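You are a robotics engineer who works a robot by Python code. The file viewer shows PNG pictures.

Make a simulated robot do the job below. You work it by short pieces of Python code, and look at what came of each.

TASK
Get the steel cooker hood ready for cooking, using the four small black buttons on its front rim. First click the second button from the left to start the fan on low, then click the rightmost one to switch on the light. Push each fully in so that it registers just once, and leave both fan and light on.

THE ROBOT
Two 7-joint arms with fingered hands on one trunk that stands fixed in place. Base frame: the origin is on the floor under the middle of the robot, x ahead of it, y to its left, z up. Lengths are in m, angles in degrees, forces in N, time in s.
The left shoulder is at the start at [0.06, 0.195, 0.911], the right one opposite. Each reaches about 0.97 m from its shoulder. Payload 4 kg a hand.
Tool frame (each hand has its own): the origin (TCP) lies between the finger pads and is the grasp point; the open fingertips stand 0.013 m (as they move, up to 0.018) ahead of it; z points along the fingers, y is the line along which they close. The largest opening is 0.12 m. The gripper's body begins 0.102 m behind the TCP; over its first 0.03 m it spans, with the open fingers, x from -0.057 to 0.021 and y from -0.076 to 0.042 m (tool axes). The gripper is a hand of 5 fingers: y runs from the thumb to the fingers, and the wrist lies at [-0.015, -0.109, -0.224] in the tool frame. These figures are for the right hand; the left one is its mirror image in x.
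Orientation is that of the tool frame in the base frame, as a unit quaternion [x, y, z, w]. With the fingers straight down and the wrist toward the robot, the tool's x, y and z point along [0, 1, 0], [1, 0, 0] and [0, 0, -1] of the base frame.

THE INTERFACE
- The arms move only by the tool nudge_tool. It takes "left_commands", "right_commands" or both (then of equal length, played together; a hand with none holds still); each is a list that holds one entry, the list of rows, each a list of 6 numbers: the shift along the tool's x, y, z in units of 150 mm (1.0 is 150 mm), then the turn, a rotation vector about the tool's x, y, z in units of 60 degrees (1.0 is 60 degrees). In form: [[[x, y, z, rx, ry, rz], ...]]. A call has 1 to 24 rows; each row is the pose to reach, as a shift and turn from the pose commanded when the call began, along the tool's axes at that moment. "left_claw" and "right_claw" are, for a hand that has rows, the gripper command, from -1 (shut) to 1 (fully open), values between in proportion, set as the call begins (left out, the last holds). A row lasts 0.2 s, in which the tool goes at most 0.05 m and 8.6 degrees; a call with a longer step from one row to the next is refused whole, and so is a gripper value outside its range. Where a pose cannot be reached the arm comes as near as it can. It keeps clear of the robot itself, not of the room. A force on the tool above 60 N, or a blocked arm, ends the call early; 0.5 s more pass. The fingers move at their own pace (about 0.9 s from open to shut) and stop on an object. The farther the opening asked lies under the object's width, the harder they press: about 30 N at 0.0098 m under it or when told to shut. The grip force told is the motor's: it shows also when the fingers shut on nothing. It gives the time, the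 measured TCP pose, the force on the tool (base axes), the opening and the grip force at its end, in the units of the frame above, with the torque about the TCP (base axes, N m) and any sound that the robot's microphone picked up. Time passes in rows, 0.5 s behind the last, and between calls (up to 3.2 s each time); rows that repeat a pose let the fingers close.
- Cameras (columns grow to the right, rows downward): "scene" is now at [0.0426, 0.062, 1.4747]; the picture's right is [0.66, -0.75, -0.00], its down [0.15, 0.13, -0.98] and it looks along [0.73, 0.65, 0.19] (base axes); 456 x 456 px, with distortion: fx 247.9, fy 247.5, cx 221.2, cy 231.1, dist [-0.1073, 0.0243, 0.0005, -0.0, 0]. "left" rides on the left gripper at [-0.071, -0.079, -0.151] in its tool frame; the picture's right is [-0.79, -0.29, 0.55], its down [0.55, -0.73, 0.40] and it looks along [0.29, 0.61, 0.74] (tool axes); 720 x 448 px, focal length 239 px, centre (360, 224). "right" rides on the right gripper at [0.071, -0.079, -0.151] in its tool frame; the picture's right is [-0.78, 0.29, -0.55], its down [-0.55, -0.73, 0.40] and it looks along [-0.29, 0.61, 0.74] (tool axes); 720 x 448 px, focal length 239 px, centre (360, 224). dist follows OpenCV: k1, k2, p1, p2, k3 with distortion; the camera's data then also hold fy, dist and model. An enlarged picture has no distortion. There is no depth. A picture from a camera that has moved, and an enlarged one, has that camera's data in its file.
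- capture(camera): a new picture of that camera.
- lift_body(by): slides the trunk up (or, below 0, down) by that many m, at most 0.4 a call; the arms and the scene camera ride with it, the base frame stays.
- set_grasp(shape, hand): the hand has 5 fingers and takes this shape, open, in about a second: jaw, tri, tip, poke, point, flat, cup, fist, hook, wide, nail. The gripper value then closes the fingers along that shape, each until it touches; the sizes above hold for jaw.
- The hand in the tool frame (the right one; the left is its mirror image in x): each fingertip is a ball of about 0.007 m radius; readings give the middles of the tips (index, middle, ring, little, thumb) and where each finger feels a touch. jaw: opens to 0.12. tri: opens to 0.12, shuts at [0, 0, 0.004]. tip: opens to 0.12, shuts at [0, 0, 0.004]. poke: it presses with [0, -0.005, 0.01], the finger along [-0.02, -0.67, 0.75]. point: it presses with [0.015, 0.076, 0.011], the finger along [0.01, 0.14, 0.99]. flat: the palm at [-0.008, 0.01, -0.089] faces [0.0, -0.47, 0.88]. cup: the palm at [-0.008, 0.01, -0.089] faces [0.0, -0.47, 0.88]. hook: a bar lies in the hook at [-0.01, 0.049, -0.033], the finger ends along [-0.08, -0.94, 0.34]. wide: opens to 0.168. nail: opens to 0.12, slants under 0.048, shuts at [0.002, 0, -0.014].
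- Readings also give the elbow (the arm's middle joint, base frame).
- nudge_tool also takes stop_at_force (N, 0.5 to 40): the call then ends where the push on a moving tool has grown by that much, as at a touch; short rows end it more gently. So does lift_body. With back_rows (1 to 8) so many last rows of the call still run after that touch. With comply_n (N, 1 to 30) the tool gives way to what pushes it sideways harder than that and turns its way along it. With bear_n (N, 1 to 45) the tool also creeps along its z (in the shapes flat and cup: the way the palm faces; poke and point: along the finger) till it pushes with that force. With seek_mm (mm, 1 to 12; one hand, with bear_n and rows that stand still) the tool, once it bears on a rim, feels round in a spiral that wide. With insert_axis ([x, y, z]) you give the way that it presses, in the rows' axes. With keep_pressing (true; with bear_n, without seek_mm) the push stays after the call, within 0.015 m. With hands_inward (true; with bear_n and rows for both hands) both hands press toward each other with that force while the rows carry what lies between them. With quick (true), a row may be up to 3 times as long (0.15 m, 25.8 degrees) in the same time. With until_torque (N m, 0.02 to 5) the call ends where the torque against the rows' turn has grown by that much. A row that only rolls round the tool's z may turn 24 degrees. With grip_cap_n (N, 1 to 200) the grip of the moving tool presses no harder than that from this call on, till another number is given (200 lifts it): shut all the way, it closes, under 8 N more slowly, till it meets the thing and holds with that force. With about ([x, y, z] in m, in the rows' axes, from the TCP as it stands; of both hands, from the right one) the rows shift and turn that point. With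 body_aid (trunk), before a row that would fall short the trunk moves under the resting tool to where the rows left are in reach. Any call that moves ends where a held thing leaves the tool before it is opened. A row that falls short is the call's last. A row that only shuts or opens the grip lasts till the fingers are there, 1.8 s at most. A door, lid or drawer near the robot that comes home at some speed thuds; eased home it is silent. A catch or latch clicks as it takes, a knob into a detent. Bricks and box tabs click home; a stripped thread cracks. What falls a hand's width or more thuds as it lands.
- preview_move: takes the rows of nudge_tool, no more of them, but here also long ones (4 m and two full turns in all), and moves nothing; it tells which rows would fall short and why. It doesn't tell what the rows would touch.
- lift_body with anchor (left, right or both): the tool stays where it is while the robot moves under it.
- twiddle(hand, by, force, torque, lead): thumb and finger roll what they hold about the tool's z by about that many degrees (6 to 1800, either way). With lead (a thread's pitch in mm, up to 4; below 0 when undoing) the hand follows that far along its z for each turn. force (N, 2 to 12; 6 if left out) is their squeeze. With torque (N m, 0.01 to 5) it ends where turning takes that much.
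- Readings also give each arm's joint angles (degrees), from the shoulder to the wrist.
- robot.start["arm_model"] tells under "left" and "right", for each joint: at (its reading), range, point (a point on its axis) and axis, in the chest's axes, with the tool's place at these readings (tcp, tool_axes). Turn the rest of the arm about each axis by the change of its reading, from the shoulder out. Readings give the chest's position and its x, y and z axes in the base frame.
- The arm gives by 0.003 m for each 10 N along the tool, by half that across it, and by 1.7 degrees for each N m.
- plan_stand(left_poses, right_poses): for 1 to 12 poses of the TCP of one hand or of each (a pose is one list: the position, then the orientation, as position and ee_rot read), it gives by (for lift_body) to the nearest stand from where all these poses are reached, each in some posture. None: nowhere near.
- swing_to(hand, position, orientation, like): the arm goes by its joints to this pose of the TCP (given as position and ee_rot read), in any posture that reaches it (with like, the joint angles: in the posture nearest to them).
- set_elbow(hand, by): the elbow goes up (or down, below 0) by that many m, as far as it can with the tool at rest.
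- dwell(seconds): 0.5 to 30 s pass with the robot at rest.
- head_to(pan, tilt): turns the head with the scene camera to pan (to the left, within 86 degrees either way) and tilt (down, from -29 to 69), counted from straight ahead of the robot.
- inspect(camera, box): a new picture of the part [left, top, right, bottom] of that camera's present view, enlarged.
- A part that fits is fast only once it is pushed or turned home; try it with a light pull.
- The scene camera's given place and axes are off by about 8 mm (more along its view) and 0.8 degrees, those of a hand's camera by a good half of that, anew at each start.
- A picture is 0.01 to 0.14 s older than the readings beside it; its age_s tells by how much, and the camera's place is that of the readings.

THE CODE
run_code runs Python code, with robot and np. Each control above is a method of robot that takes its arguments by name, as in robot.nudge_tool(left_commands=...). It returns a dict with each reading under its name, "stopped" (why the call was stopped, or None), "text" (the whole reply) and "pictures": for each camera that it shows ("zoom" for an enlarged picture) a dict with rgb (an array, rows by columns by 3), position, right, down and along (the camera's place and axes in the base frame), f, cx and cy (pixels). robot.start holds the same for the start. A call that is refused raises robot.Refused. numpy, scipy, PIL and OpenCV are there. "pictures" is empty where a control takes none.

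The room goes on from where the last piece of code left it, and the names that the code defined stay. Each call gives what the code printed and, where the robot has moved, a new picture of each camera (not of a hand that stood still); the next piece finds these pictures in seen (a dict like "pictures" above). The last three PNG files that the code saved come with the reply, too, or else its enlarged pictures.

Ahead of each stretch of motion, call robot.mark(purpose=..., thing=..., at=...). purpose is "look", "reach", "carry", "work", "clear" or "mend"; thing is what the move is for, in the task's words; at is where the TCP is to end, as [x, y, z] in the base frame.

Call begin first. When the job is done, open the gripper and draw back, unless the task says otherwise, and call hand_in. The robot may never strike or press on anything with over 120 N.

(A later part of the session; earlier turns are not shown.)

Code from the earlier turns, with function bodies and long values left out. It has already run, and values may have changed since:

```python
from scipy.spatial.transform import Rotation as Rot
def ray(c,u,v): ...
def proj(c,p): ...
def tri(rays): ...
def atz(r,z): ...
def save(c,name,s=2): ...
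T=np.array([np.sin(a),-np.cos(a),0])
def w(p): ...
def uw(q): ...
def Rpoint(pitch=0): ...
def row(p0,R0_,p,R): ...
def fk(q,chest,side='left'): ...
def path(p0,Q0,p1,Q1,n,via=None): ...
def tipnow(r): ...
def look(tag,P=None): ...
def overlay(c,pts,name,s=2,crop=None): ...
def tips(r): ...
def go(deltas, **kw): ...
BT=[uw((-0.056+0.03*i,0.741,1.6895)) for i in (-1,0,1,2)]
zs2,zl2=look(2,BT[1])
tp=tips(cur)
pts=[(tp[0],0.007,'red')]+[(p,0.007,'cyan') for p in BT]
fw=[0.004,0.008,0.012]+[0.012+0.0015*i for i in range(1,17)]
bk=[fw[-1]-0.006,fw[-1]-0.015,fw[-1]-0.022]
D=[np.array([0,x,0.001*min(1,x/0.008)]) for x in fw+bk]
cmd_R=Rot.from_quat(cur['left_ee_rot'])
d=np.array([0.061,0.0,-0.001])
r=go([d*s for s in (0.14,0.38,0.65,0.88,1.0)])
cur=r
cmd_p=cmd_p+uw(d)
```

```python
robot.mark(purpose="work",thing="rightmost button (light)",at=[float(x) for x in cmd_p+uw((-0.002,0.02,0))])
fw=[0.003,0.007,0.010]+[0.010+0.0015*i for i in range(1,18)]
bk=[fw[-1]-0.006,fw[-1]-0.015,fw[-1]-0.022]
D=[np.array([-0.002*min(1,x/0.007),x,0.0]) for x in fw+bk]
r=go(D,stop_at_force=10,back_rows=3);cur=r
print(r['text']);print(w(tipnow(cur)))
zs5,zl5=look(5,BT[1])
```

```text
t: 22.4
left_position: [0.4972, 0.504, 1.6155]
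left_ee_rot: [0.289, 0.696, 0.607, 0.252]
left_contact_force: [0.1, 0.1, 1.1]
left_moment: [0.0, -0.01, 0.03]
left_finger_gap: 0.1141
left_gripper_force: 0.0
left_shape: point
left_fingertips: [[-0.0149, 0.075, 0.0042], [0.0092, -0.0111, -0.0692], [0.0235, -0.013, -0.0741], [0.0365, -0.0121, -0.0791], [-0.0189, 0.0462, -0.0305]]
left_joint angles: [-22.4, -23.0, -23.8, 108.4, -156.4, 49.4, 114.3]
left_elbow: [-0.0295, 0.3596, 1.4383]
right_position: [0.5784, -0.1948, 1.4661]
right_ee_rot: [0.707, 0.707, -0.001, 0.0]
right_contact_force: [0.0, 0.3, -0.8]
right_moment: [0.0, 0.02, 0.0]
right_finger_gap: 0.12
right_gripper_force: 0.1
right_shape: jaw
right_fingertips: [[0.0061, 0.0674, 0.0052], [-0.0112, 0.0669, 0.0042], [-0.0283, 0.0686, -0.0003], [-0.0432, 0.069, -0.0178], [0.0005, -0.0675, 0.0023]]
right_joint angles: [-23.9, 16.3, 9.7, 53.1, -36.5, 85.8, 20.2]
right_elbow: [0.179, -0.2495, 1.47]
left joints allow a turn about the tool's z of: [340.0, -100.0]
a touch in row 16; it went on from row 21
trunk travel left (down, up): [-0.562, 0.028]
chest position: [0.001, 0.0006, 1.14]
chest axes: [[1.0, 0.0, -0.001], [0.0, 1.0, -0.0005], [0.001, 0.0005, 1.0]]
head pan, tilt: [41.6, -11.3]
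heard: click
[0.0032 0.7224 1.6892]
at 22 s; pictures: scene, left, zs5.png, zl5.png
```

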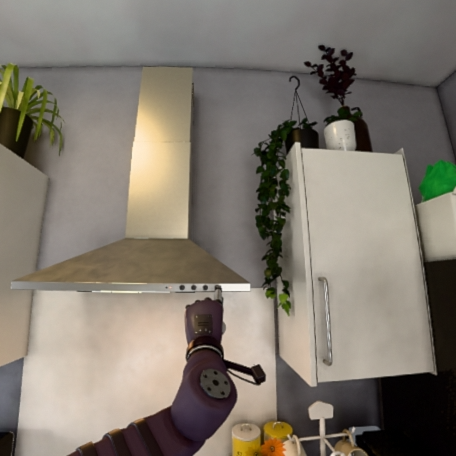

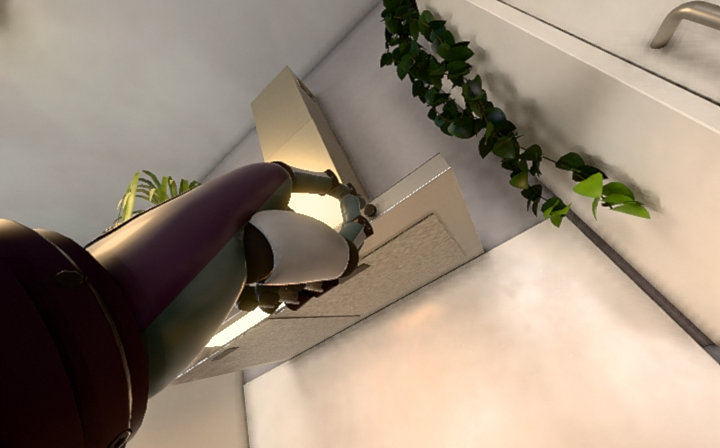

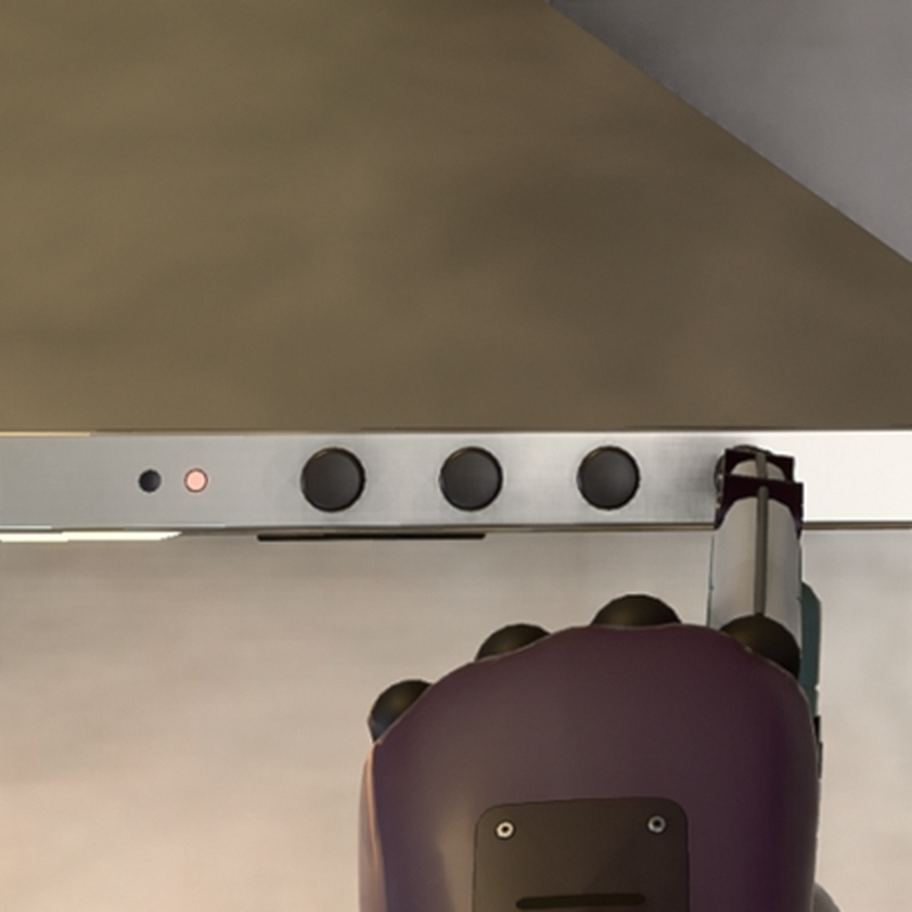

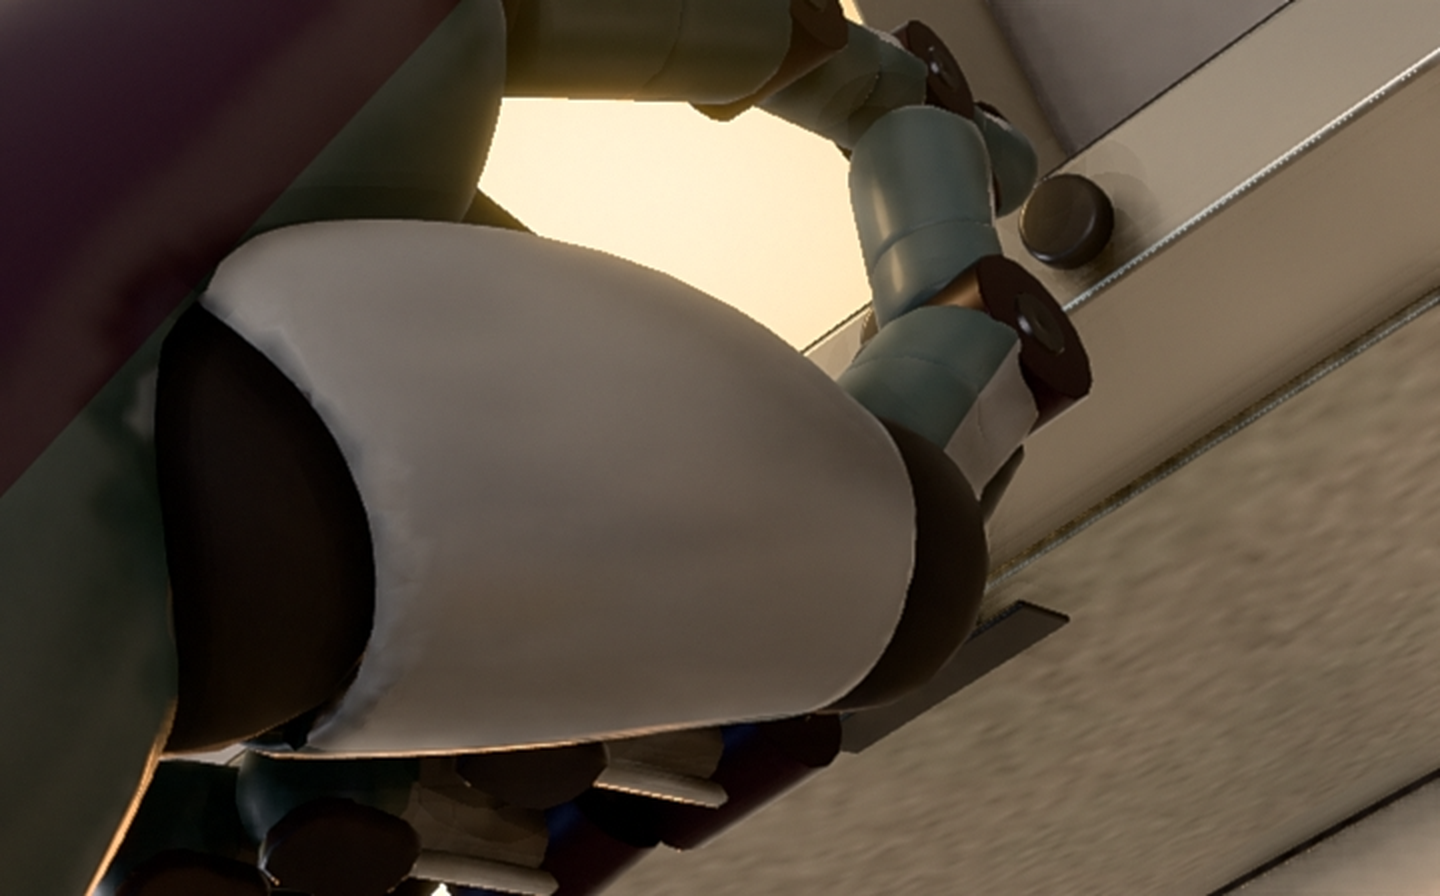

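```python
cmd_p=np.array(cur['left_position']);cmd_R=Rot.from_quat(cur['left_ee_rot'])
D=[np.array([0.02*s*s,-0.13*s,-0.07*s*s]) for s in (0.1,0.28,0.5,0.7,0.88,1.0)]
rows=[list(cmd_R.inv().apply(uw(d))/0.15)+[0,0,0] for d in D]
pv=robot.preview_move(left_commands=[rows])['text'];print(pv)
if pv.startswith('every row'):
    robot.mark(purpose="clear",thing="cooker hood",at=[float(x) for x in cmd_p+uw(D[-1])])
    r=go(D,left_claw=1);cur=r;print(r['text']);print(w(tipnow(cur)))
    z=robot.inspect(camera="scene",box=[100,230,260,390])['pictures']['zoom'];save(z,'end.png')
```

```text
every row is in reach
left fingertips at the last pose, as now bent (base frame): [[0.439, 0.397, 1.619], [0.362, 0.355, 1.544], [0.347, 0.361, 1.543], [0.335, 0.367, 1.544], [0.415, 0.368, 1.595]]
t: 24.2
left_position: [0.4181, 0.397, 1.5462]
left_ee_rot: [0.29, 0.696, 0.606, 0.253]
left_contact_force: [0.2, 0.1, -0.1]
left_moment: [0.0, 0.03, -0.01]
left_finger_gap: 0.1141
left_gripper_force: 0.0
left_shape: point
left_fingertips: [[-0.0149, 0.075, 0.0042], [0.0092, -0.0111, -0.0692], [0.0235, -0.013, -0.0741], [0.0365, -0.0121, -0.0791], [-0.0189, 0.0462, -0.0305]]
left_joint angles: [-21.6, -35.2, -9.6, 134.6, -148.9, 68.1, 108.4]
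left_elbow: [-0.098, 0.3639, 1.4064]
right_position: [0.5781, -0.195, 1.4662]
right_ee_rot: [0.707, 0.707, -0.001, 0.0]
right_contact_force: [-0.8, -1.2, 0.5]
right_moment: [0.02, -0.01, 0.01]
right_finger_gap: 0.12
right_gripper_force: 0.1
right_shape: jaw
right_fingertips: [[0.0061, 0.0674, 0.0052], [-0.0112, 0.0669, 0.0042], [-0.0283, 0.0686, -0.0003], [-0.0432, 0.069, -0.0178], [0.0005, -0.0675, 0.0023]]
right_joint angles: [-23.9, 16.3, 9.7, 53.1, -36.5, 85.8, 20.2]
right_elbow: [0.1799, -0.2495, 1.4692]
left joints allow a turn about the tool's z of: [330.0, -80.0]
trunk travel left (down, up): [-0.562, 0.028]
chest position: [0.0007, 0.0005, 1.14]
chest axes: [[1.0, 0.0, -0.0008], [0.0, 1.0, -0.0004], [0.0008, 0.0004, 1.0]]
head pan, tilt: [41.6, -11.3]
[0.0242 0.591  1.6199]
at 24 s; pictures: scene, left, end.png
```

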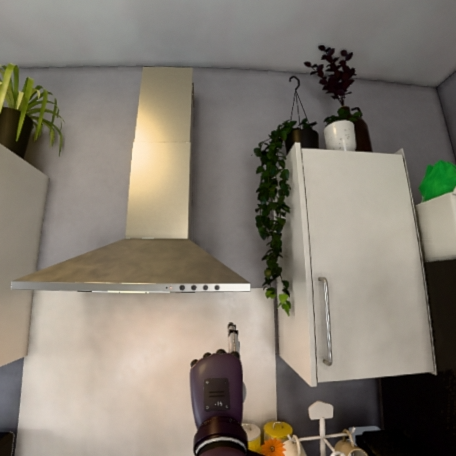

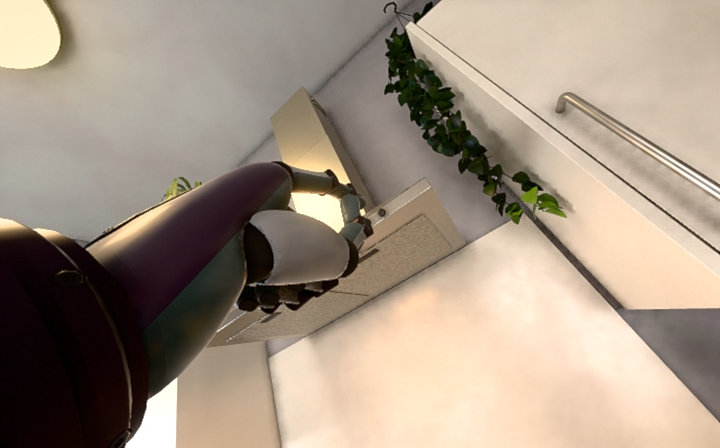

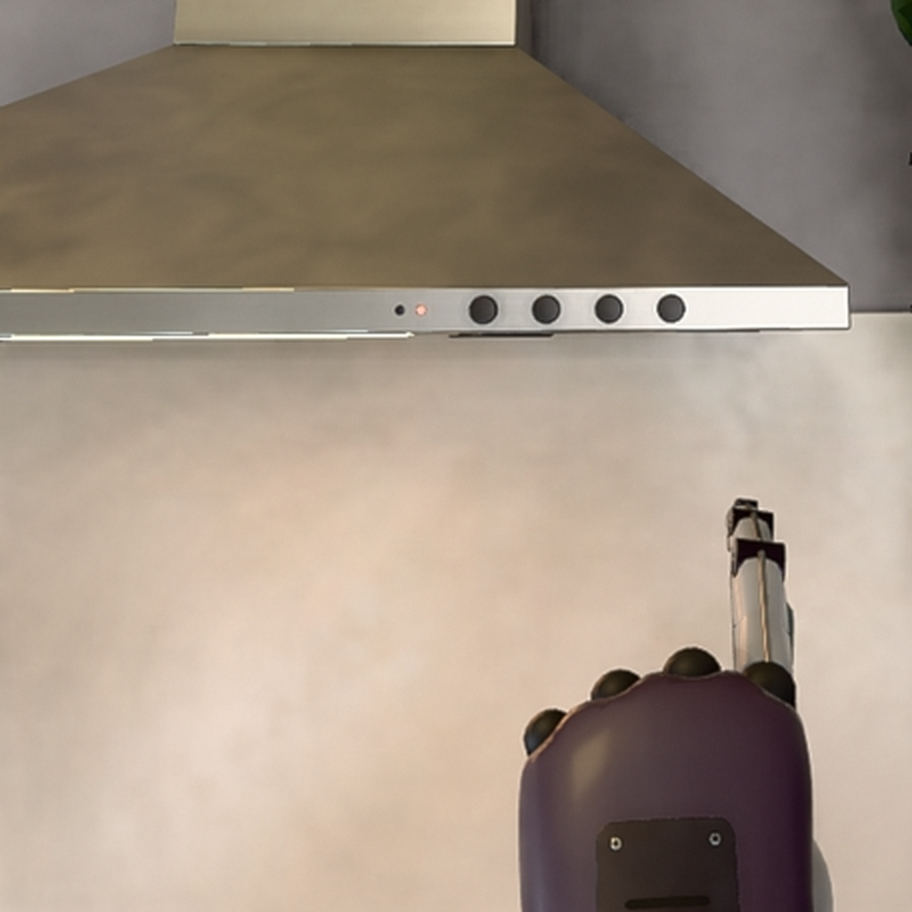

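Request:
hand_in()

```text
Handed in.
```

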